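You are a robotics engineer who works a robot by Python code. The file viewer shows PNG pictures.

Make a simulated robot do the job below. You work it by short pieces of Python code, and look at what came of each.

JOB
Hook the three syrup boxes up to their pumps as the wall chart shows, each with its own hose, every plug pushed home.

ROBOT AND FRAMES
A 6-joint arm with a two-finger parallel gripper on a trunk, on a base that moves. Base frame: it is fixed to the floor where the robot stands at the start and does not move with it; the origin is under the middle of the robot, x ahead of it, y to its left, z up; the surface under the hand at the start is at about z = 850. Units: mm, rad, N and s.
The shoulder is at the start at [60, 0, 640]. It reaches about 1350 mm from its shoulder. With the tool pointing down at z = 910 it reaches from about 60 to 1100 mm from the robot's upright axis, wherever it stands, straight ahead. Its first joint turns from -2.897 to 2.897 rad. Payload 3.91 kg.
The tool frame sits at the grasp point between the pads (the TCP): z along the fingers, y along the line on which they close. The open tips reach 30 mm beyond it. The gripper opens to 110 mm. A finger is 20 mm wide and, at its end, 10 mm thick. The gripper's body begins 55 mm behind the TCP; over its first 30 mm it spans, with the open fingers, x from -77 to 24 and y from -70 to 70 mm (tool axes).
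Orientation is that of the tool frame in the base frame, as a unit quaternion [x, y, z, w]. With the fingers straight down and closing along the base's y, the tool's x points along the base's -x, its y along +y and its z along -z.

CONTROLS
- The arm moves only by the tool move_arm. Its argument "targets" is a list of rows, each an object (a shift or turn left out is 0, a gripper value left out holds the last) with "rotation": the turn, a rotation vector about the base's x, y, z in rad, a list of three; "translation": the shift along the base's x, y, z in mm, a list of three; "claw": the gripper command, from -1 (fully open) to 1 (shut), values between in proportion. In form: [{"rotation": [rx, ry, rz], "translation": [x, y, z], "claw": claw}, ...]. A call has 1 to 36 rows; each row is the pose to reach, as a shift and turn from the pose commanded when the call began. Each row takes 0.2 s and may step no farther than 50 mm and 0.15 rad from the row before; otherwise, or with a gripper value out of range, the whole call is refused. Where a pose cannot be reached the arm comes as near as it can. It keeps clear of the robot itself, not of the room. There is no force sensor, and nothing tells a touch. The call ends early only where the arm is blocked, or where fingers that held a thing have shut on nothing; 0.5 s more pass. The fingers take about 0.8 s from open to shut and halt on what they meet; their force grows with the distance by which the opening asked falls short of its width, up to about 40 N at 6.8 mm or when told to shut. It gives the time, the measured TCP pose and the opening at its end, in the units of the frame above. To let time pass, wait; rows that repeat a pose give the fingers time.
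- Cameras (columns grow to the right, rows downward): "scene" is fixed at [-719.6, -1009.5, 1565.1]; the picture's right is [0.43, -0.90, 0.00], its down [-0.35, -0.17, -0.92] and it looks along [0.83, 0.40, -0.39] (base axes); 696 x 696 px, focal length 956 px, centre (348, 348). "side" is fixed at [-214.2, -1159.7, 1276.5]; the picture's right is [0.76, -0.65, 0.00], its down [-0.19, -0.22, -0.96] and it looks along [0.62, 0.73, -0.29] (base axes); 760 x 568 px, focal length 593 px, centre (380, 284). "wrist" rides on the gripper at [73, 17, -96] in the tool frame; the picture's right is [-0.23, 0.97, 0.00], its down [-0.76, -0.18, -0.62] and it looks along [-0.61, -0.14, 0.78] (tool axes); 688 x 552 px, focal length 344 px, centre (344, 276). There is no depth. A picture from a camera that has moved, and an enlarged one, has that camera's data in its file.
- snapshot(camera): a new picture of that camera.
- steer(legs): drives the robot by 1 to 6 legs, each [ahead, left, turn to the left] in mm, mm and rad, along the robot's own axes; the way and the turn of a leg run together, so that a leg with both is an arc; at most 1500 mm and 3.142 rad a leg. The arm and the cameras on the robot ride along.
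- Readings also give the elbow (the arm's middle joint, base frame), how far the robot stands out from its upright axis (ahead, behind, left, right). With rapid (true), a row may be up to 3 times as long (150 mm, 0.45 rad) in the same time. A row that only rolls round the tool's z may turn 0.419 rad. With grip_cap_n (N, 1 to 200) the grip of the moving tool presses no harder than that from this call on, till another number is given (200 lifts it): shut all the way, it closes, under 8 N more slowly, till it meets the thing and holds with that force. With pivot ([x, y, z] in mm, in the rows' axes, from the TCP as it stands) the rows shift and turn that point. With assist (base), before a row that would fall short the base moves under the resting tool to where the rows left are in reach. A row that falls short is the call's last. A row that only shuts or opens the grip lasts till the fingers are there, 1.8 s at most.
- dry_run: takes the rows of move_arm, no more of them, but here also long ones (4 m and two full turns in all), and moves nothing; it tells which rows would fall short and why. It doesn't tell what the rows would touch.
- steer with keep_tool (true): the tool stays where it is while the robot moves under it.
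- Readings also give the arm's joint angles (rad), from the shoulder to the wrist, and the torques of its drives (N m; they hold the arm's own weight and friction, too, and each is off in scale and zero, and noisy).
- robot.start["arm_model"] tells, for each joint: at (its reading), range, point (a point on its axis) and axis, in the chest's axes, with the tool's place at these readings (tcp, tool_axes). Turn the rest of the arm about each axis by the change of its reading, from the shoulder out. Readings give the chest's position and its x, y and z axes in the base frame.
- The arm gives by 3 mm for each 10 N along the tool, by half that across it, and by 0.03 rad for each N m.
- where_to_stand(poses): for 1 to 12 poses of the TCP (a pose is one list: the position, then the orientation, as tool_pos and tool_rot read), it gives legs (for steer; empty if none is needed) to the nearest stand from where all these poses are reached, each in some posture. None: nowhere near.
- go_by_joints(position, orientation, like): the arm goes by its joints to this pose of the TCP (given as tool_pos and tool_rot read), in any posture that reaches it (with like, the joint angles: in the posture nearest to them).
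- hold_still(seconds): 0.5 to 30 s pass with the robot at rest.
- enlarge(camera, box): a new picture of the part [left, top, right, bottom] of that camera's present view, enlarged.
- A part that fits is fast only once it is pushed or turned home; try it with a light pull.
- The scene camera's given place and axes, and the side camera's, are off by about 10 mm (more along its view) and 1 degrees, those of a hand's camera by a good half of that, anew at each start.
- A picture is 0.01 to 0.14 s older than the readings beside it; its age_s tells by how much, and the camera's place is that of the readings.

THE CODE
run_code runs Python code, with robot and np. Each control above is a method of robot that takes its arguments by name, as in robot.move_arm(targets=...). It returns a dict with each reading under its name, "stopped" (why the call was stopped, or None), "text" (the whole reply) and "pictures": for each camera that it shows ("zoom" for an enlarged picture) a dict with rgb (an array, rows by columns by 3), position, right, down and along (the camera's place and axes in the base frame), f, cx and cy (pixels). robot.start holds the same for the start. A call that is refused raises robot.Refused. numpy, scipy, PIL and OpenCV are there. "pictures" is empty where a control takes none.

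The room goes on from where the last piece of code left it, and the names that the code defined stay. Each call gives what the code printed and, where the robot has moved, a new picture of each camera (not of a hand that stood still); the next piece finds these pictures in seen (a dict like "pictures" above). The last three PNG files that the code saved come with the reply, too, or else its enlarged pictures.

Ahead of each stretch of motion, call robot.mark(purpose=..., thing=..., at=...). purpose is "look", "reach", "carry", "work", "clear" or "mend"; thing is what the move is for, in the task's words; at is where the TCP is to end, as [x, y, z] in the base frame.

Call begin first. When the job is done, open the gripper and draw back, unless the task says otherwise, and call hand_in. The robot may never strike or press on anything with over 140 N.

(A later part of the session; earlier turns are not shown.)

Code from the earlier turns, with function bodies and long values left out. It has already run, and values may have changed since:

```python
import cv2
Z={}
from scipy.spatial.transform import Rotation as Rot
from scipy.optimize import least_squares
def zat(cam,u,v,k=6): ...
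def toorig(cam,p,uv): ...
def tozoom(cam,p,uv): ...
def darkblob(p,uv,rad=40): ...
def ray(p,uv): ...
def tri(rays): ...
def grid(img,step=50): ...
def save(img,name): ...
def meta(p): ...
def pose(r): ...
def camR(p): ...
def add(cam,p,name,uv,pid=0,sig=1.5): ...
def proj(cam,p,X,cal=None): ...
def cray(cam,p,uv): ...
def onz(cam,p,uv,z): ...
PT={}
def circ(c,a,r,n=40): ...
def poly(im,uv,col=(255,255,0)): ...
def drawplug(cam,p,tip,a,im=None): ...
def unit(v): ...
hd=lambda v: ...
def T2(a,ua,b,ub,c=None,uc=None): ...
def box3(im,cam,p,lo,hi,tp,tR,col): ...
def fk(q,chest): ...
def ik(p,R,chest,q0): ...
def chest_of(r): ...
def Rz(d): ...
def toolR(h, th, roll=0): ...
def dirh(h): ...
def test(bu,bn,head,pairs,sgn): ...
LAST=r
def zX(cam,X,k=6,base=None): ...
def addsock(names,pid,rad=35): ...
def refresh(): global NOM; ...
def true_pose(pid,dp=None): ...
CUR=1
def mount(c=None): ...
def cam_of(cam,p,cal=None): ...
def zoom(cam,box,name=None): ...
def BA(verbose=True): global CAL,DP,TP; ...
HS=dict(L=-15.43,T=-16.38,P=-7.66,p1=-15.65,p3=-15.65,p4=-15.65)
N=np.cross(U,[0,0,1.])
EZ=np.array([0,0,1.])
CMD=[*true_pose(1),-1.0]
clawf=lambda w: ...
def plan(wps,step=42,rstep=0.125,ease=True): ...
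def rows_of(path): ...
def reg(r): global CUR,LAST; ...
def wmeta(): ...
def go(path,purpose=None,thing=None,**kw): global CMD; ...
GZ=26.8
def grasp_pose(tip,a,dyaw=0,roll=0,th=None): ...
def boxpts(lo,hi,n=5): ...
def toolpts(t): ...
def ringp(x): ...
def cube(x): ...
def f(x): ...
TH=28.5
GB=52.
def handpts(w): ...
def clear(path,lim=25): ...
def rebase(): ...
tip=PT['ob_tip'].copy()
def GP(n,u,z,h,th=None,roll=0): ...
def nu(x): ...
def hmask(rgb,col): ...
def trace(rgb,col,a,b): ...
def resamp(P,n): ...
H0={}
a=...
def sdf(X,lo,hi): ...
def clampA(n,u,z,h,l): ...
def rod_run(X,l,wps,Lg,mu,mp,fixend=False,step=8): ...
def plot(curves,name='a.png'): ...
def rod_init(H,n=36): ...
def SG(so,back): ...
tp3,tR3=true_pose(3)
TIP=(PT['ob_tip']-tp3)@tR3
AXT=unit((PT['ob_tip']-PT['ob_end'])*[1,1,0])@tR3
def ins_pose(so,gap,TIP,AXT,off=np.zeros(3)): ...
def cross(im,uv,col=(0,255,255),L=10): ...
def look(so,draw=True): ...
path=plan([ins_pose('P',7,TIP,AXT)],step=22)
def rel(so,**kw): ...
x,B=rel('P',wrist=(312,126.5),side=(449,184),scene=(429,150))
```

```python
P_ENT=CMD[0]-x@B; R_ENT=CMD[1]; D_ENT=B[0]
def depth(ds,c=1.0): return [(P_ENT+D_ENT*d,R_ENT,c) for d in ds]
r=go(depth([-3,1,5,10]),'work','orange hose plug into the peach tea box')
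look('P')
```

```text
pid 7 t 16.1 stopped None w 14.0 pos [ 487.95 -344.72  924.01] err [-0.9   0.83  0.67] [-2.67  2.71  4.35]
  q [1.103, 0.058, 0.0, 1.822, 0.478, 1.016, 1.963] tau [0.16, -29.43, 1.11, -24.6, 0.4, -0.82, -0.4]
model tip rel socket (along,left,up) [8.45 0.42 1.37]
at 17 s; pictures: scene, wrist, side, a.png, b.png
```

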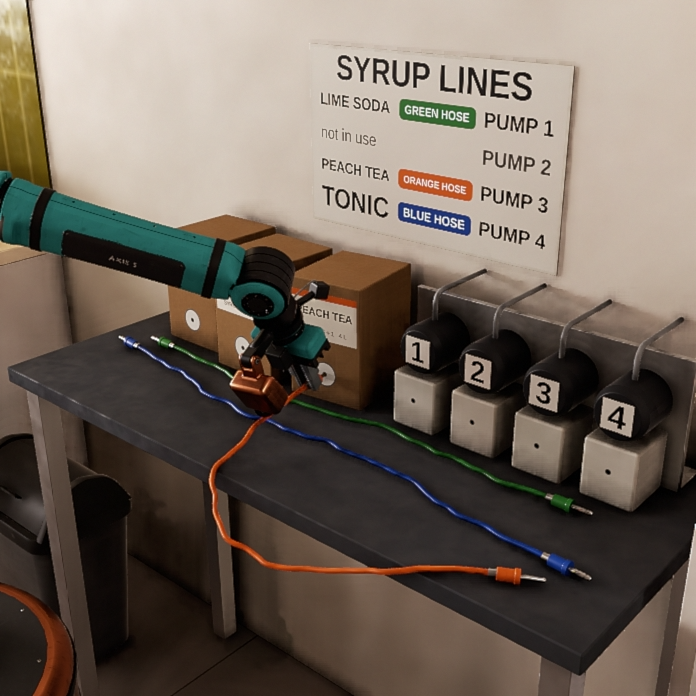

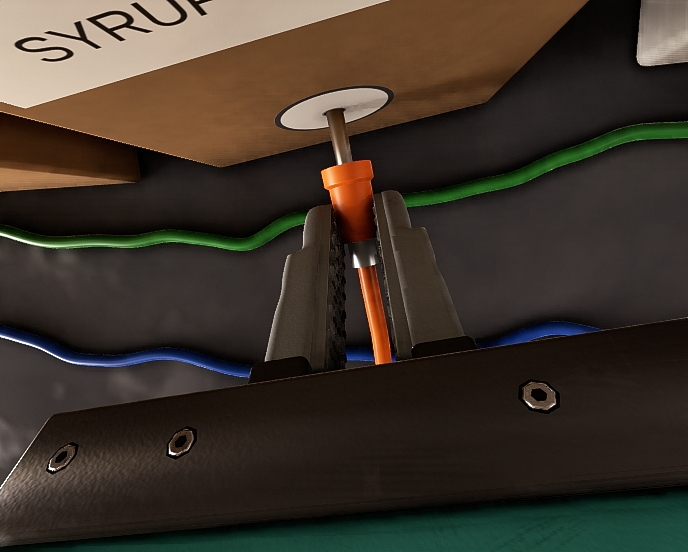

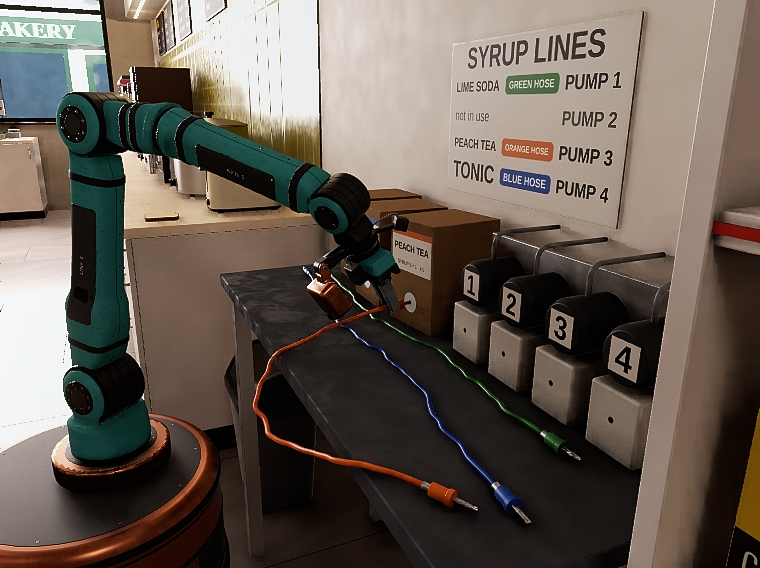

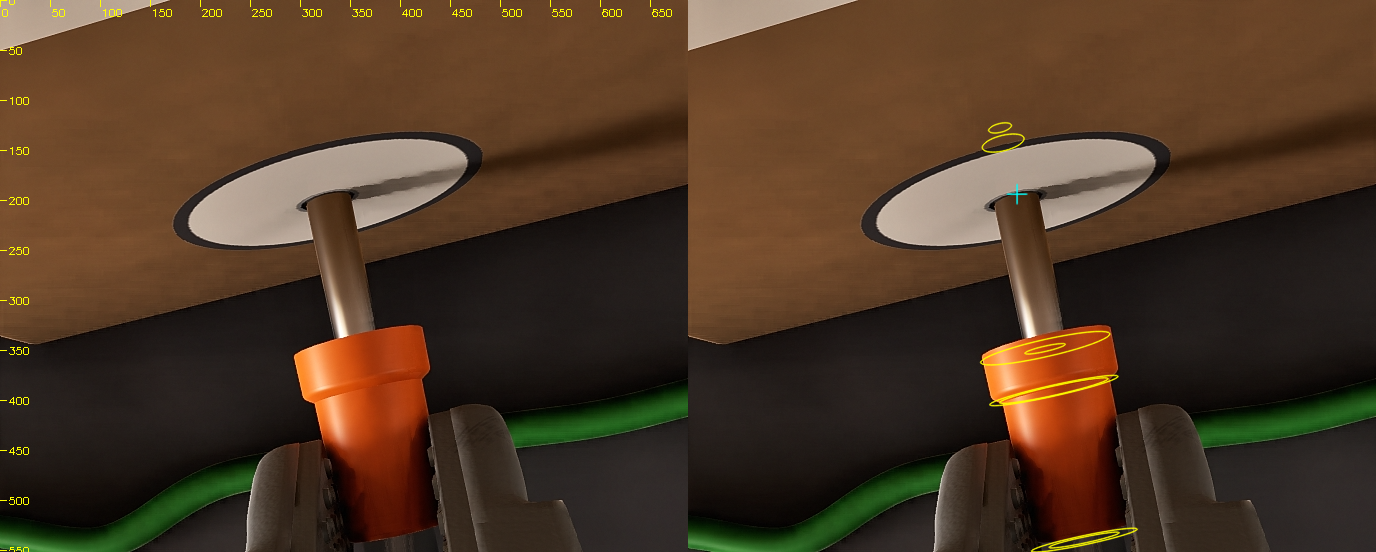

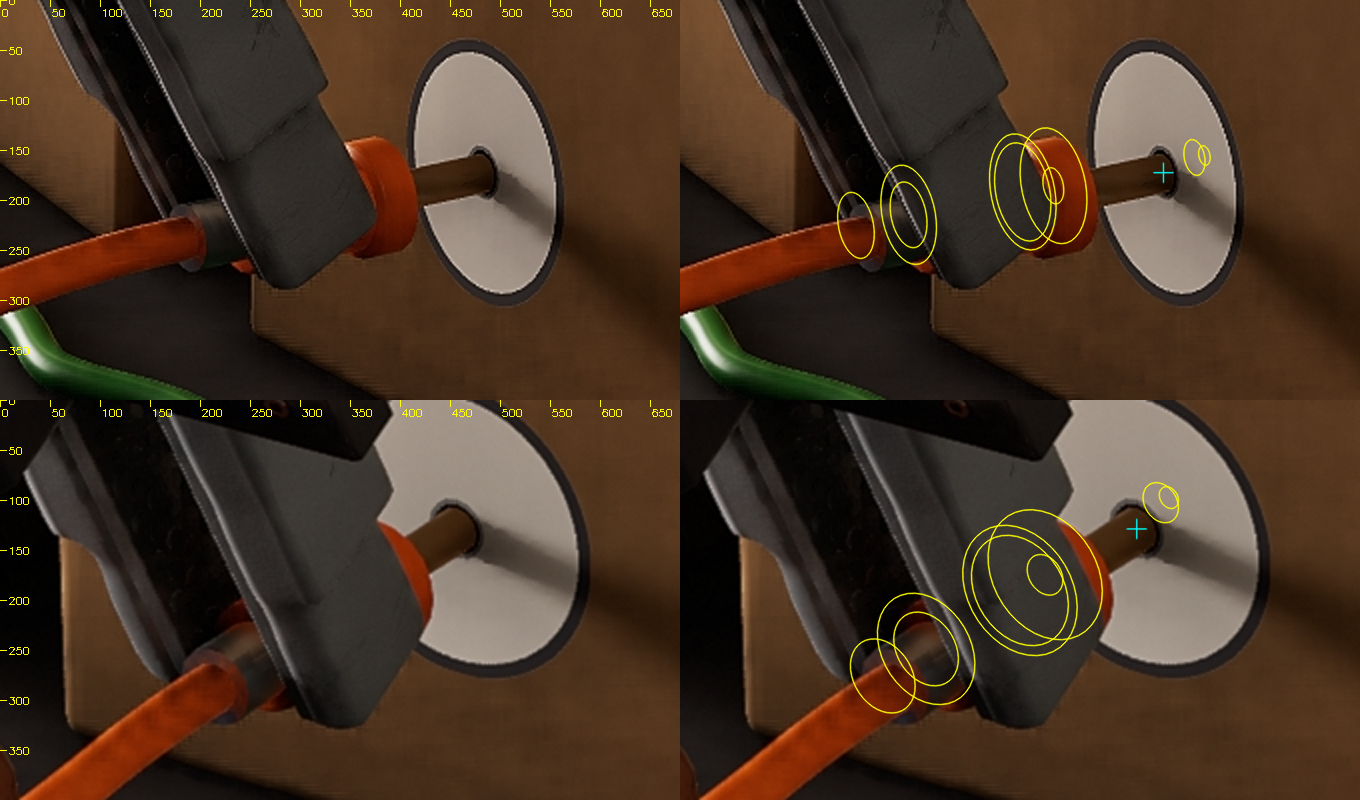

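```python
TIP=np.array([45.8,0,52.0])
r=go(depth([17,24,29,33]),'work','orange hose plug into the peach tea box')
look('P')
tp,tR=true_pose(CUR);save(zX('side',tp+tR@[70,19,-100])['rgb'],'c.png')
```

```text
pid 8 t 17.8 stopped None w 13.9 pos [ 508.53 -347.66  923.83] err [-3.12  0.95  0.49] [-2.01  9.25  2.69]
  q [1.075, 0.079, 0.0, 1.796, 0.463, 1.011, 1.998] tau [-3.92, -29.69, 1.06, -26.93, 1.72, -1.79, -0.29]
model tip rel socket (along,left,up) [29.92 -0.02 -0.24]
at 20 s; pictures: scene, wrist, side, a.png, b.png, c.png
```

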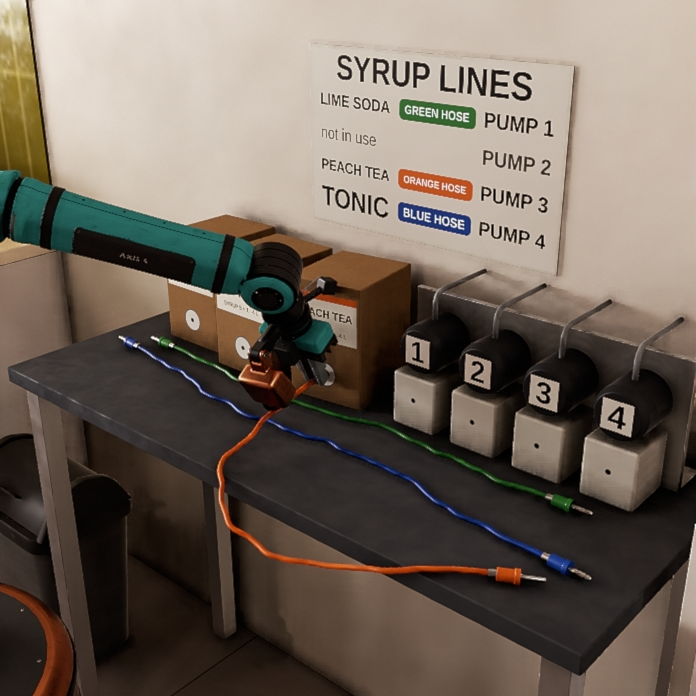

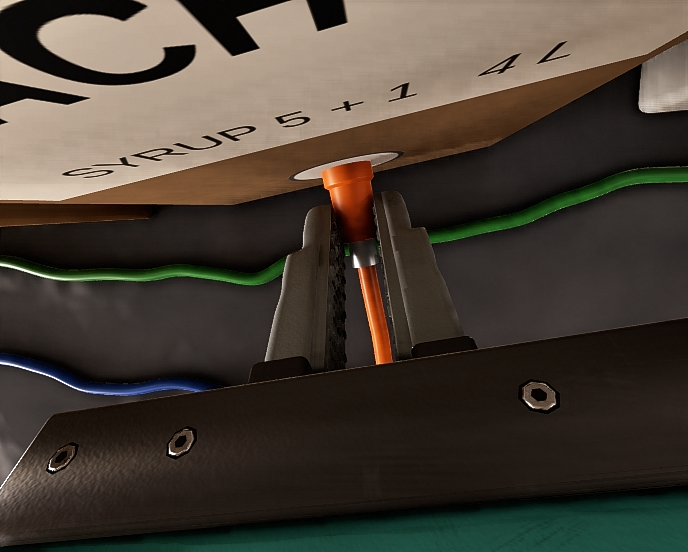

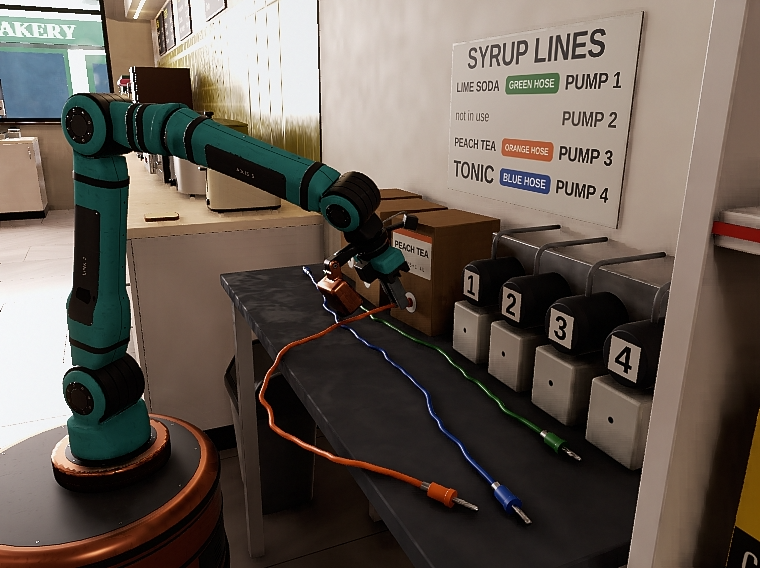

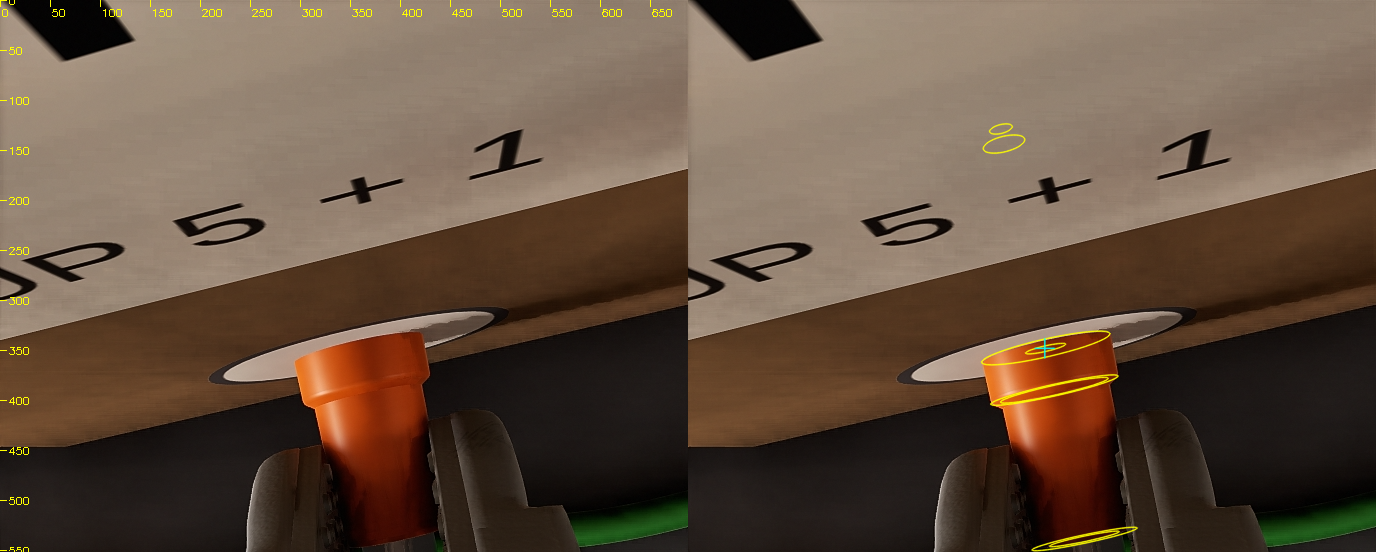

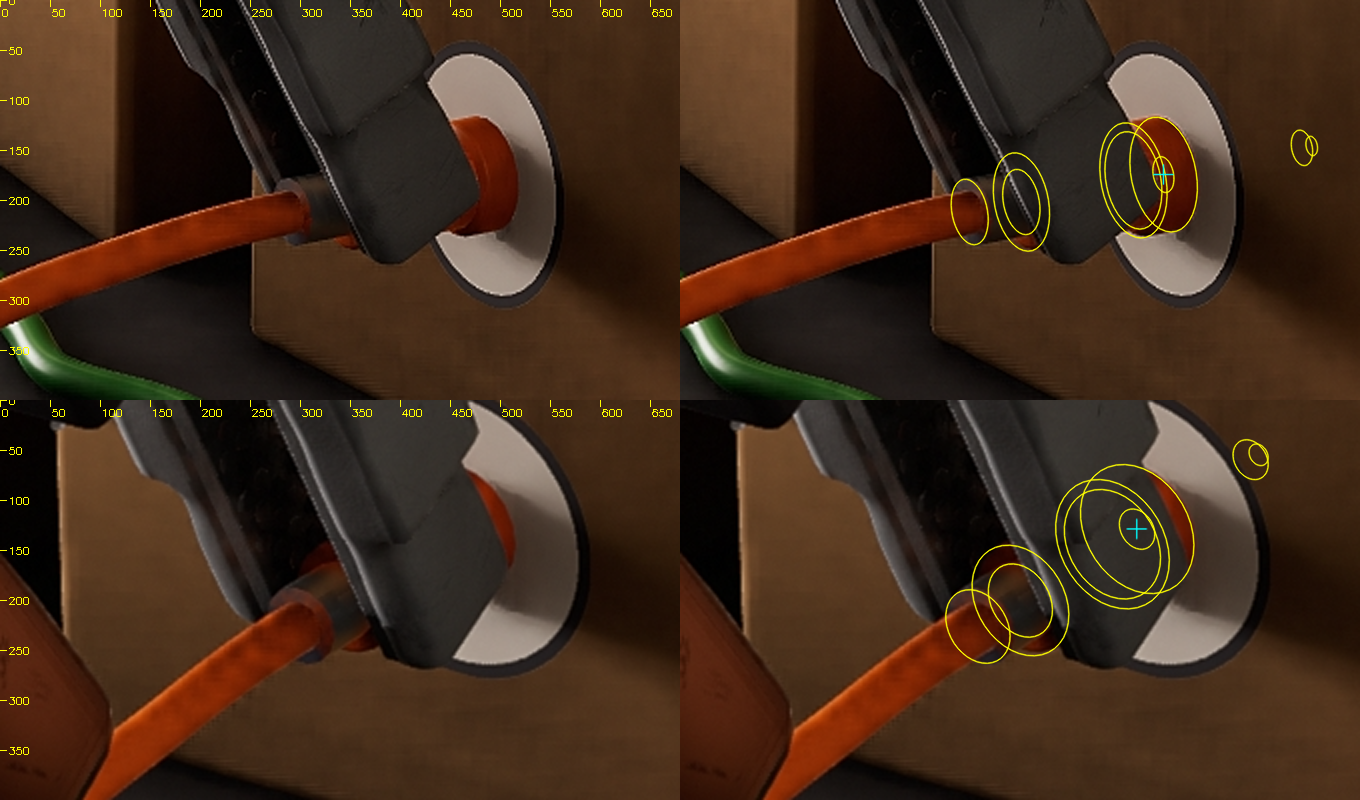

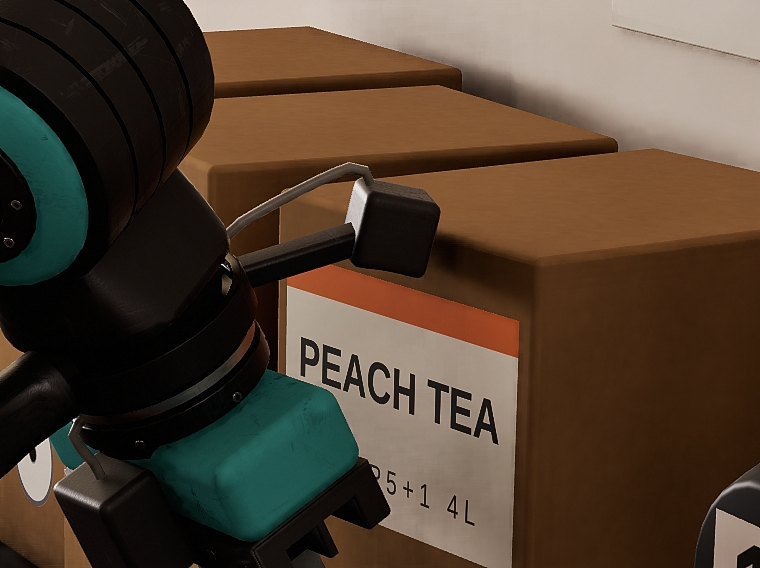

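```python
def collar(so):
    tp,tR=true_pose(CUR);w=zat('wrist',347,165)['rgb'][130:420];p=zX('side',PT[so]);c=proj('side',p,PT[so]).astype(int)
    return np.hstack([w,cv2.resize(p['rgb'][c[1]-58:c[1]+58,c[0]-120:c[0]+80],None,fx=2.5,fy=2.5,interpolation=cv2.INTER_CUBIC)])
c0=collar('P')
r=go(depth([36]),'work','press the orange plug home in the peach tea box');c1=collar('P')
r=go(depth([31,27.8]),'work','light pull on the orange plug');c2=collar('P')
save(np.vstack([c0,c1,c2]),'a.png')
```

```text
pid 9 t 24.3 stopped None w 13.9 pos [ 508.89 -347.79  924.57] err [-5.73  1.23  1.23] [-0.43 10.49  1.35]
  q [1.073, 0.08, 0.0, 1.794, 0.461, 1.011, 2.004] tau [-7.33, -28.56, 1.27, -28.77, 2.88, -2.4, -0.45]
pid 10 t 25.9 stopped None w 13.9 pos [ 508.86 -347.55  923.76] err [2.36 0.37 0.42] [-5.94 -1.05  0.17]
  q [1.079, 0.075, 0.0, 1.801, 0.473, 1.004, 1.991] tau [1.68, -30.2, 1.11, -23.68, -0.28, -0.34, -0.24]
at 27 s; pictures: scene, wrist, side, a.png
```

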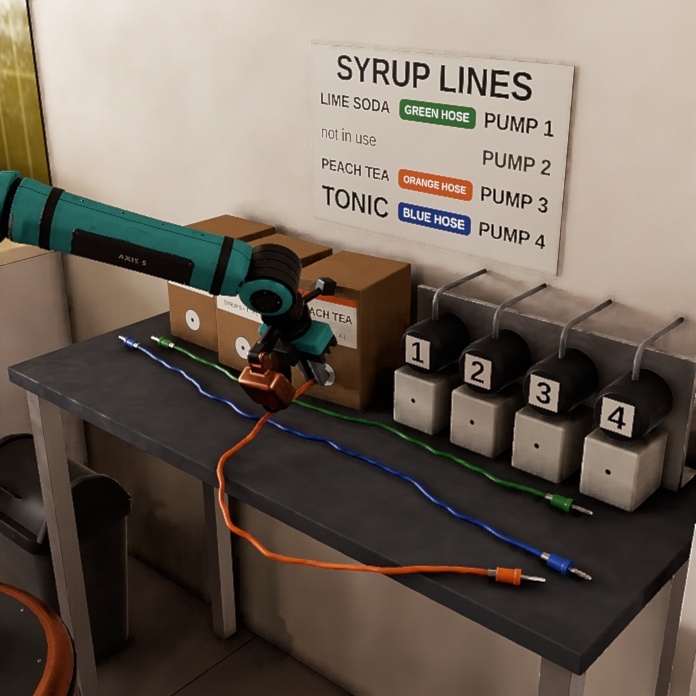

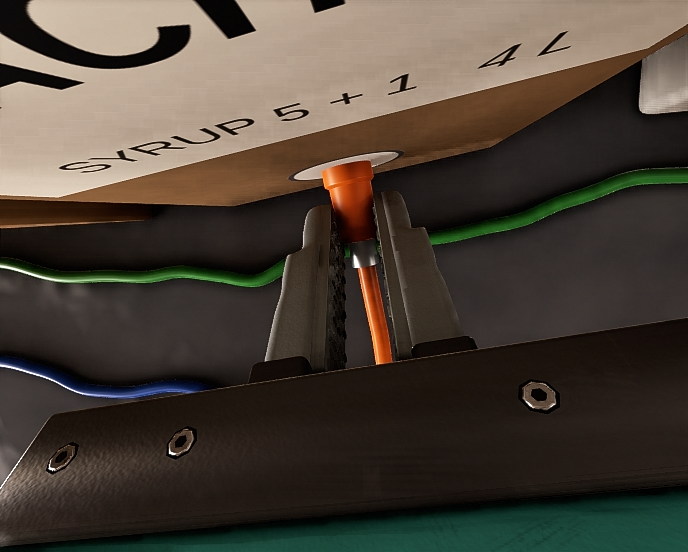

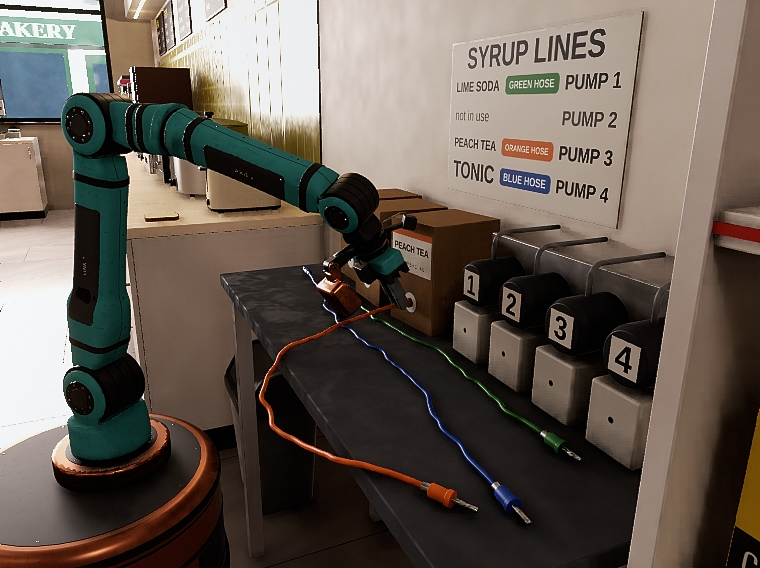

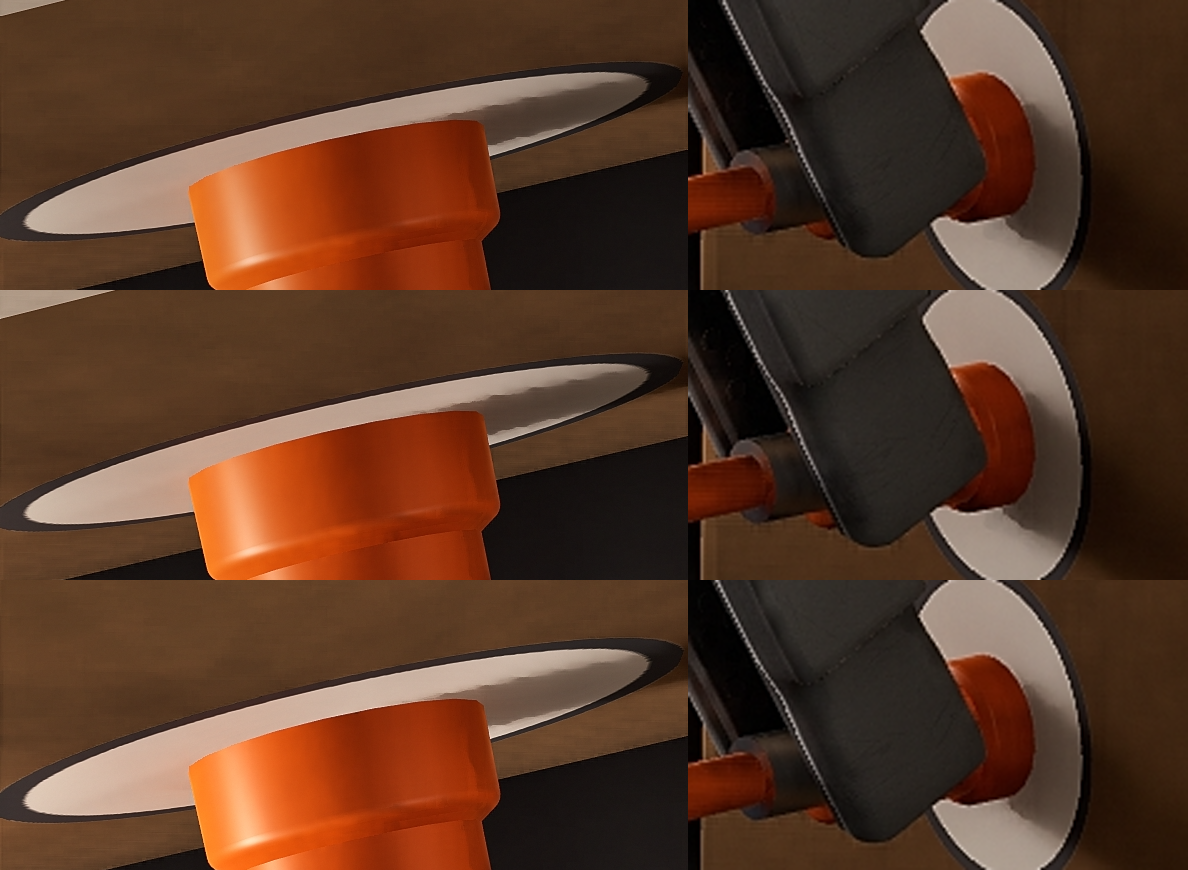

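```python
MODELS=[(110,.2,100),(130,.35,100),(150,.5,150)]
def plug_of(n):
    t=PT[n+'_tip'].copy();ax=unit((t-PT[n+'_end'])*[1,1,0]);t[2]=859.6;return t,ax
tb,ab=plug_of('bb');tg,ag=plug_of('gb');gb_=nu(tb-ab*GB);gg_=nu(tg-ag*GB);print(gb_,hd(ab),gg_,hd(ag))
Hb=H0['b'].copy();Hb[:,1]=np.linspace(gb_[1]-16,-700,37);Xb,lb=rod_init(Hb,44)
Hg=H0['g'].copy();Hg[:,1]=np.linspace(gg_[1]-16,-631,37);Xg,lg=rod_init(Hg,40)
Wb=[(*gb_,hd(ab)),(gb_[0]-3,gb_[1]-5,890,66),(535,110,925,30),SG('T',59),SG('T',22)]
Wb2=[(*gb_,hd(ab)),(gb_[0]-3,gb_[1]-5,890,66),(535,190,925,10),(535,80,925,-16),SG('T',59),SG('T',22)]
Wg=[(*gg_,hd(ag)),(gg_[0]-12,gg_[1],885,60),(565,170,905,20),SG('L',59),SG('L',22)]
cs=[]
for X,l,W in((Xb,lb,Wb),(Xb,lb,Wb2),(Xg,lg,Wg)):
    for k in MODELS:
        Y=rod_run(X-[0,l/2,0],l,W,*k)[0];cs.append(Y);print(k,Y[-1],Y.min(0))
plot(cs)
gp,gR=grasp_pose(tb,ab);print(clear([(gp,gR,clawf(36))],40))
for dy in (-4,-8,-12):
  for ro in (0,-6,-12):
    gp,gR=grasp_pose(tg,ag,dy,ro);print(dy,ro,{k:v[0] for k,v in clear([(gp,gR,clawf(28))],15).items()})
```

```text
[546.76 229.59 859.6 ] 69.38332045806222 [589.57 179.4  859.6 ] 74.05781286148336
(110, 0.2, 100) [ 456.75 -815.73  853.77] [ 384.88 -815.73  853.77]
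(130, 0.35, 100) [ 457.28 -808.41  853.78] [ 385.71 -808.41  853.78]
(150, 0.5, 150) [ 458.81 -800.55  853.66] [ 384.95 -800.55  853.66]
(110, 0.2, 100) [ 466.98 -757.59  853.77] [ 335.65 -757.59  851.83]
(130, 0.35, 100) [ 466.21 -759.93  853.78] [ 343.78 -759.93  853.74]
(150, 0.5, 150) [ 467.   -759.14  853.66] [ 344.75 -759.14  853.66]
(110, 0.2, 100) [ 599.89 -625.57  853.78] [ 502.1  -625.57  853.78]
(130, 0.35, 100) [ 599.64 -627.99  853.79] [ 503.39 -627.99  853.79]
(150, 0.5, 150) [ 599.03 -628.68  853.67] [ 501.29 -628.68  853.67]
{('rail', 'L'): (34.5, 0), ('orange', 'table'): (10.0, 0), ('orange', 'T'): (37.2, 0), ('f1', 'table'): (2.0, 0), ('f2', 'table'): (2.0, 0), ('wrist', 'L'): (40.0, 0), ('wrist', 'T'): (32.5, 0)}
-4 0 {('rail', 'L'): -8.4, ('orange', 'table'): 10.0, ('orange', 'T'): -10.6, ('cam', 'L'): 12.6, ('f1', 'table'): 2.0, ('f2', 'table'): 2.0, ('wrist', 'L'): 1.5, ('wrist', 'T'): -15.3}
-4 -6 {('rail', 'L'): 0.7, ('orange', 'table'): 10.4, ('orange', 'T'): -9.1, ('f1', 'table'): 3.5, ('f2', 'table'): -0.5, ('wrist', 'T'): -2.0}
-4 -12 {('rail', 'L'): 8.9, ('orange', 'table'): 10.4, ('orange', 'T'): -7.6, ('f1', 'table'): 5.1, ('f2', 'table'): -2.8, ('wrist', 'T'): 8.1}
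-8 0 {('rail', 'L'): -6.7, ('orange', 'table'): 10.0, ('orange', 'T'): -2.8, ('cam', 'L'): 12.0, ('f1', 'table'): 2.0, ('f2', 'table'): 2.0, ('wrist', 'L'): 5.4, ('wrist', 'T'): -6.3}
-8 -6 {('rail', 'L'): 2.3, ('orange', 'table'): 10.4, ('orange', 'T'): -0.5, ('f1', 'table'): 3.5, ('f2', 'table'): -0.5, ('wrist', 'T'): -2.8}
-8 -12 {('rail', 'L'): 11.9, ('orange', 'table'): 10.4, ('orange', 'T'): 1.6, ('f1', 'table'): 5.1, ('f2', 'table'): -2.8}
-12 0 {('rail', 'L'): -4.7, ('orange', 'table'): 10.0, ('orange', 'T'): 4.8, ('cam', 'L'): 11.4, ('f1', 'table'): 2.0, ('f2', 'table'): 2.0, ('wrist', 'L'): 11.9, ('wrist', 'T'): -8.8}
-12 -6 {('rail', 'L'): 4.2, ('orange', 'table'): 10.4, ('orange', 'T'): 7.0, ('f1', 'table'): 3.5, ('f2', 'table'): -0.5, ('wrist', 'T'): 5.8}
-12 -12 {('rail', 'L'): 13.6, ('orange', 'table'): 10.4, ('orange', 'T'): 9.7, ('f1', 'table'): 5.1, ('f2', 'table'): -2.8}
at 27 s; pictures: a.png
```

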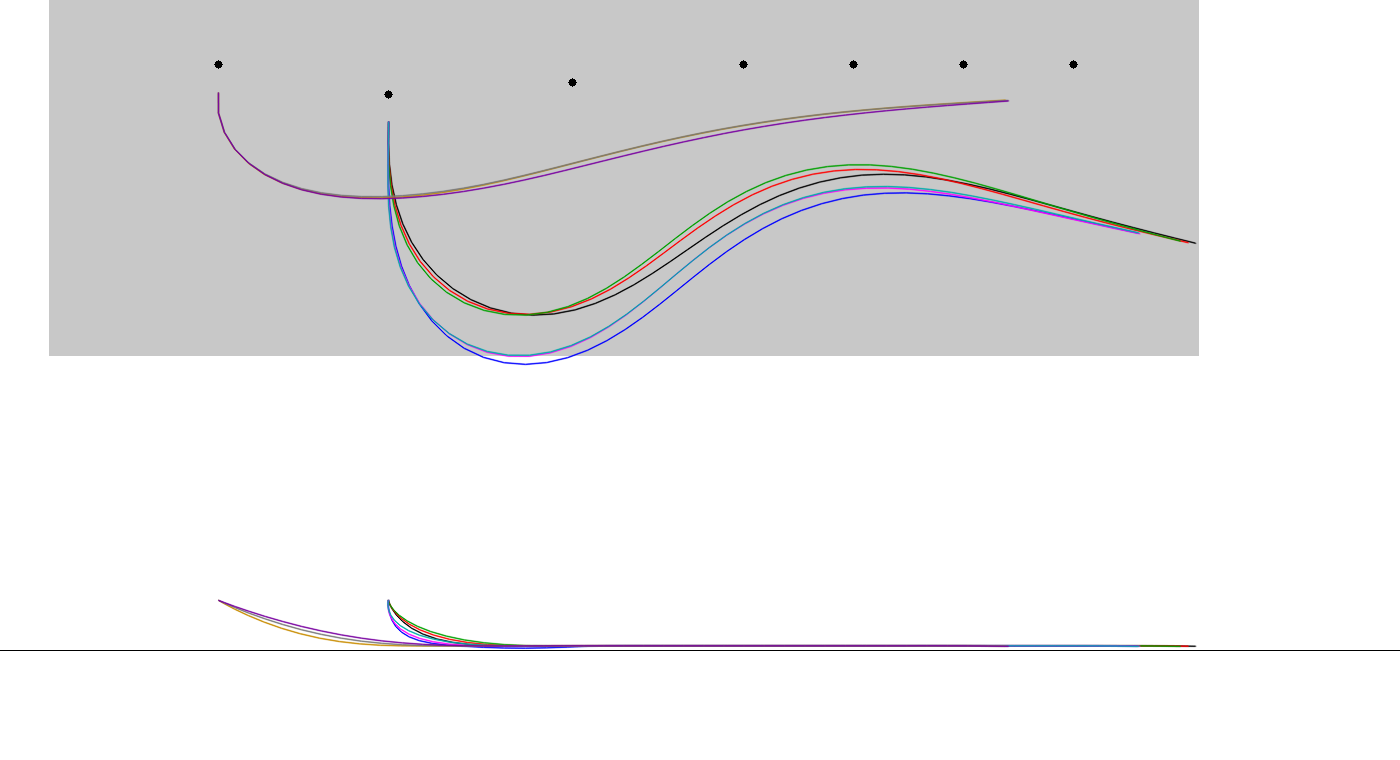

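```python
OPEN=clawf(36)
gp,gR=grasp_pose(tb,ab)
save_cmd=list(CMD)
rel_row=[(CMD[0],CMD[1],OPEN)]
CMD[2]=OPEN
g=nu(CMD[0]+CMD[1]@[0,0,GZ]);print(g)
path=plan([GP(g[0]-30,g[1]+2,940,-6),GP(535,-40,955,20),GP(538,170,935,58),(gp+[0,0,35],gR)])
CMD=save_cmd
print(len(path),clear(path))
r=go(rel_row+path[:2],'clear','orange hose, box-end plug')
r=go(path[2:],'reach','blue hose, box-end plug')
p=Z['w']=zX('wrist',tb-ab*34,3); save(np.hstack([grid(p['rgb']),drawplug('wrist',p,tb,ab)]),'a.png')
save(zX('side',PT['P']-N*30)['rgb'],'b.png')
```

```text
[ 594.21 -196.66  899.79]
14 {}
pid 11 t 28.7 stopped None w 36.0 pos [ 476.2  -335.51  966.01] err [0.32 0.54 0.66] [ 1.2   6.02 -5.59]
  q [1.119, 0.03, 0.0, 1.775, 0.469, 1.114, 1.944] tau [1.17, -27.93, 1.19, -23.87, 0.18, -0.28, -0.29]
pid 12 t 32.1 stopped None w 36.0 pos [583.29  63.42 919.63] err [-0.63  1.74  1.47] [-5.14  1.92 -0.72]
  q [0.518, -0.131, 0.0, 2.03, 0.499, 1.351, 1.278] tau [0.02, -17.53, 1.16, -23.51, 0.28, -0.01, -0.31]
at 33 s; pictures: scene, wrist, side, a.png, b.png
```

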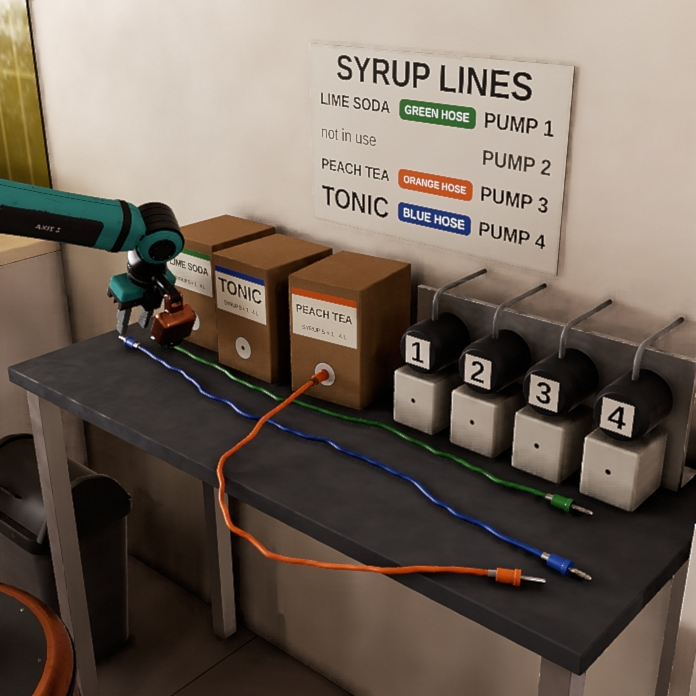

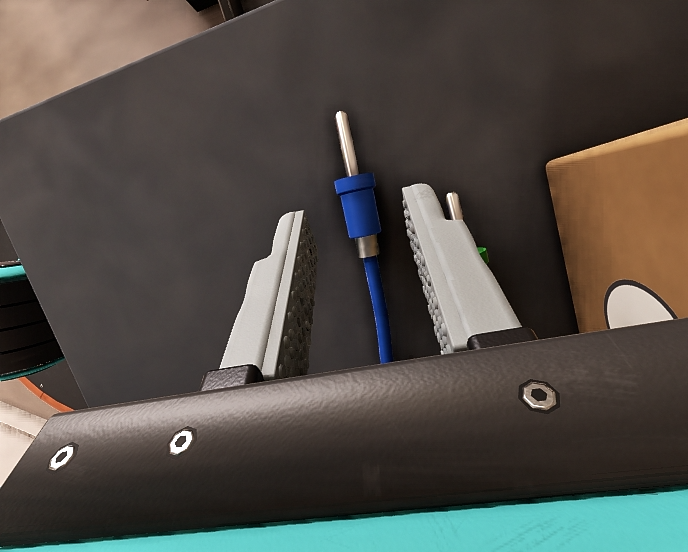

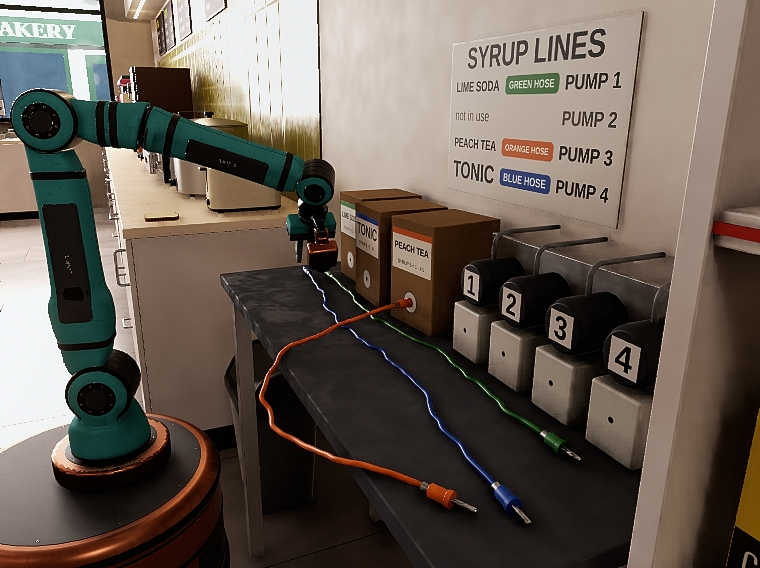

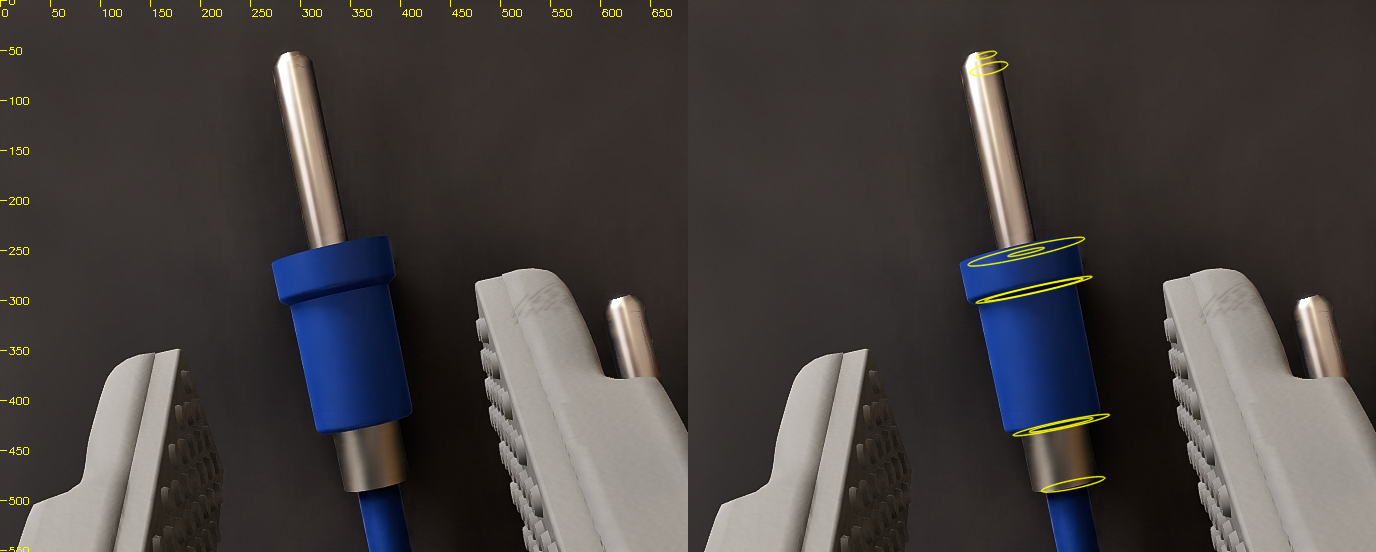

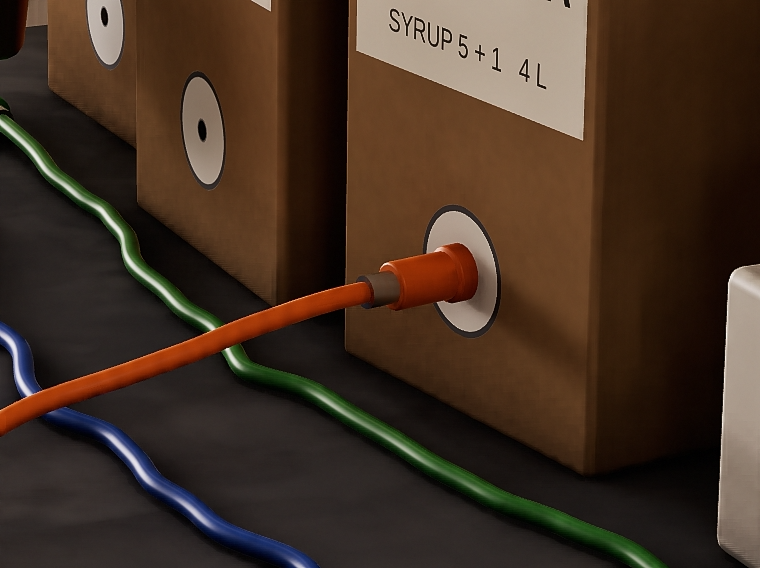

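```python
def pick(p,uv_tip,uv_end,thing,dyaw=0,roll=0,z=859.6,ze=None,dz=0):
    t=onz('wrist',p,uv_tip,z);e=onz('wrist',p,uv_end,ze or z);ax=unit(t-e);print('plug',nu(t),hd(ax),'len',np.linalg.norm(t-e));t=(t+e)/2+34*ax
    rebase();gp,gR=grasp_pose(t,ax,dyaw,roll);gp=gp+[0,0,dz];path=plan([(gp,gR)],step=22);path.append((gp,gR,1.0));print(clear(path,15))
    go(path,'reach',thing);return t,ax
def inhand():
    p=Z['ih']=zat('wrist',346,175,2.5);save(np.hstack([grid(p['rgb']),drawplug('tool',p,TIP,AXT)]),'c.png')
t,ax=pick(Z['w'],(290,55),(376,486),'blue hose, box-end plug')
AXT=toolR(0,TH)[0]
inhand()
if 12.5<LAST['width']<15.5:
    g=nu(CMD[0]+CMD[1]@[0,0,GZ])
    path=plan([GP(g[0]-3,g[1]-3,892,65),GP(535,180,925,12),GP(538,75,920,-12)],step=35)
    print(len(path),clear(path));r=go(path,'carry','blue hose, box-end plug')
```

```text
plug [550.07 281.83 859.6 ] 69.1380610410669 len 68.3090168147231
{('f1', 'table'): (2.0, 2), ('f2', 'table'): (2.0, 2), ('orange', 'table'): (10.0, 2)}
pid 13 t 35.5 stopped None w 14.1 pos [582.31  61.63 882.77] err [-0.26 -0.75 -0.38] [ 3.9  -4.79 -4.83]
  q [0.524, -0.115, 0.0, 2.084, 0.52, 1.29, 1.239] tau [0.6, -18.5, 1.66, -22.7, 0.19, 0.04, -0.36]
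13 {('f1', 'table'): (24.1, 0), ('f2', 'table'): (24.1, 0)}
pid 14 t 39.8 stopped None w 14.1 pos [526.67 -70.62 942.37] err [ 0.88 -0.43 -1.19] [-6.61 -5.44 -2.73]
  q [0.705, -0.29, 0.0, 2.124, 0.295, 0.873, 2.51] tau [0.47, -10.45, 1.35, -24.06, 0.1, -0.57, -0.43]
at 40 s; pictures: scene, wrist, side, c.png
```

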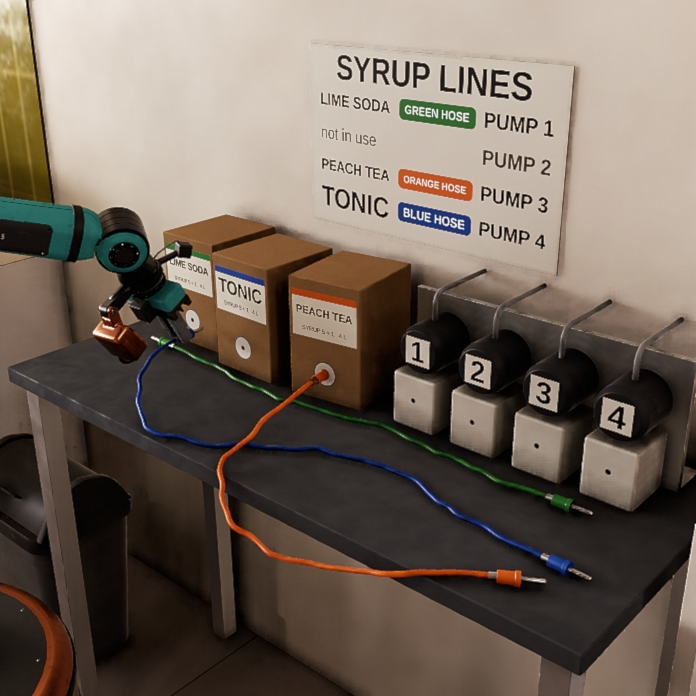

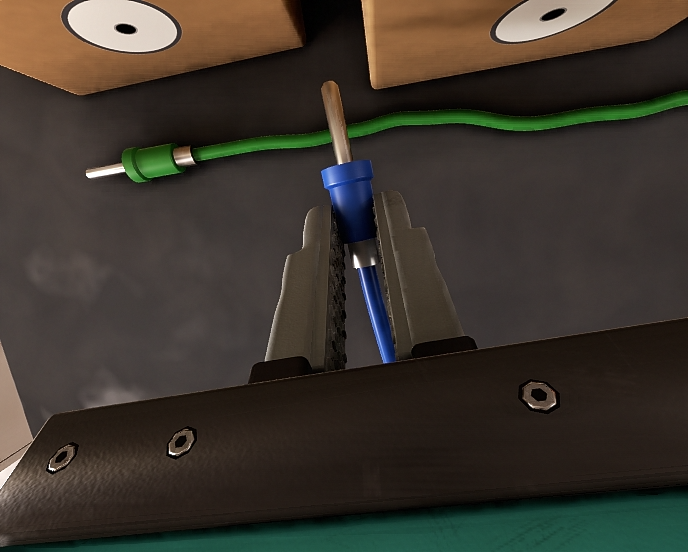

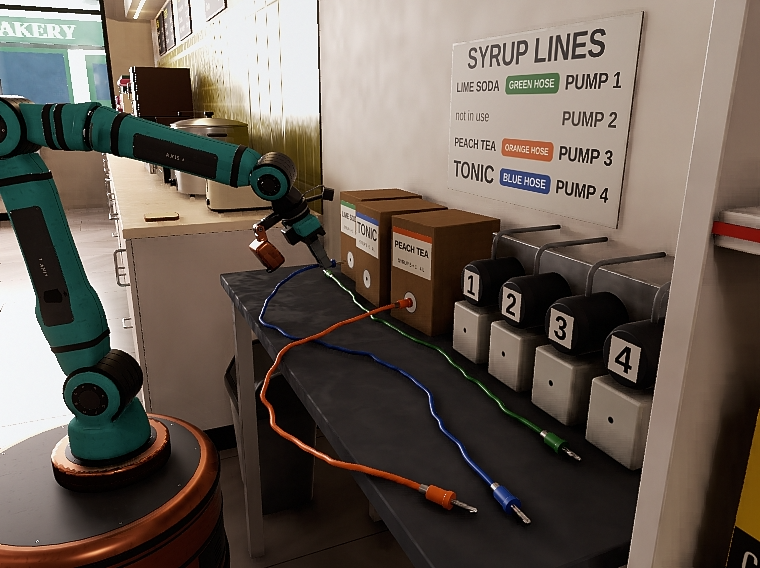

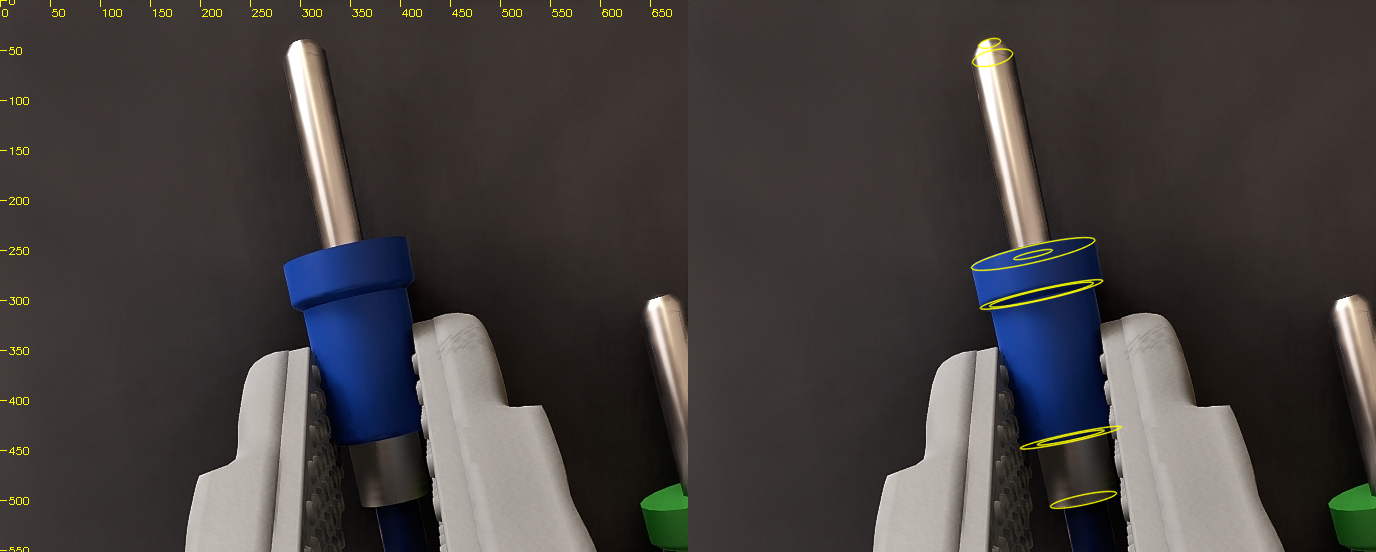

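```python
addsock(['L','T'],CUR,130)
Z['w14_g']=zX('wrist',tg-ag*34,4);save(np.hstack([grid(Z['w14_g']['rgb']),drawplug('wrist',Z['w14_g'],tg,ag)]),'c.png')
BA(['L','T'])
rebase()
path=plan([ins_pose('T',6,TIP,AXT)],step=25)
print(len(path),clear(path))
r=go(path,'carry','blue hose, box-end plug')
look('T')
```

```text
L [342.07 169.16] [340.31 173.56] 5540 (np.int64(123), np.int64(61))
T [345.97  84.27] [333.52  85.76] 6030 (np.int64(152), np.int64(79))
cost 21.9 206
scene [-5.58  7.62 -7.58] [-0.3   0.04  0.3 ] sd [2.07 1.66 1.84] [0.06 0.07 0.06]
side [-3.65  7.56 13.32] [ 0.36  0.11 -0.41] sd [1.64 1.04 1.42] [0.04 0.08 0.07]
wrist [-4.93  0.49 10.08] [-0.42 -0.07  0.62] sd [0.16 0.37 0.4 ] [0.09 0.06 0.07]
[ 23.62 -64.21  45.97  25.23   9.8   55.85  29.97]
dp 2 [ 0.    0.11 -0.69] [ 0.54 -0.05  0.21]
dp 4 [0.07 0.3  0.44] [-0.07  0.32  0.18]
dp 5 [-0.11 -0.14 -0.13] [ 0.11  0.1  -0.76]
dp 14 [-0.1  -0.18  0.2 ] [ 0.05 -0.2  -0.62]
L [655.41 -15.33 899.34] [0.49 0.41 0.5 ]
T [ 580.96 -171.82  899.34] [0.33 0.27 0.5 ]
5 {}
pid 15 t 41.3 stopped None w 14.1 pos [ 512.69 -154.2   922.82] err [-0.09 -2.41 -0.37] [2.71 5.72 2.77]
  q [0.848, -0.201, 0.0, 2.086, 0.34, 0.86, 2.407] tau [0.85, -14.52, 1.91, -24.09, -0.11, -0.58, -0.43]
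model tip rel socket (along,left,up) [-5.55 -2.14 -0.78]
at 42 s; pictures: scene, wrist, side, c.png, a.png, b.png
```

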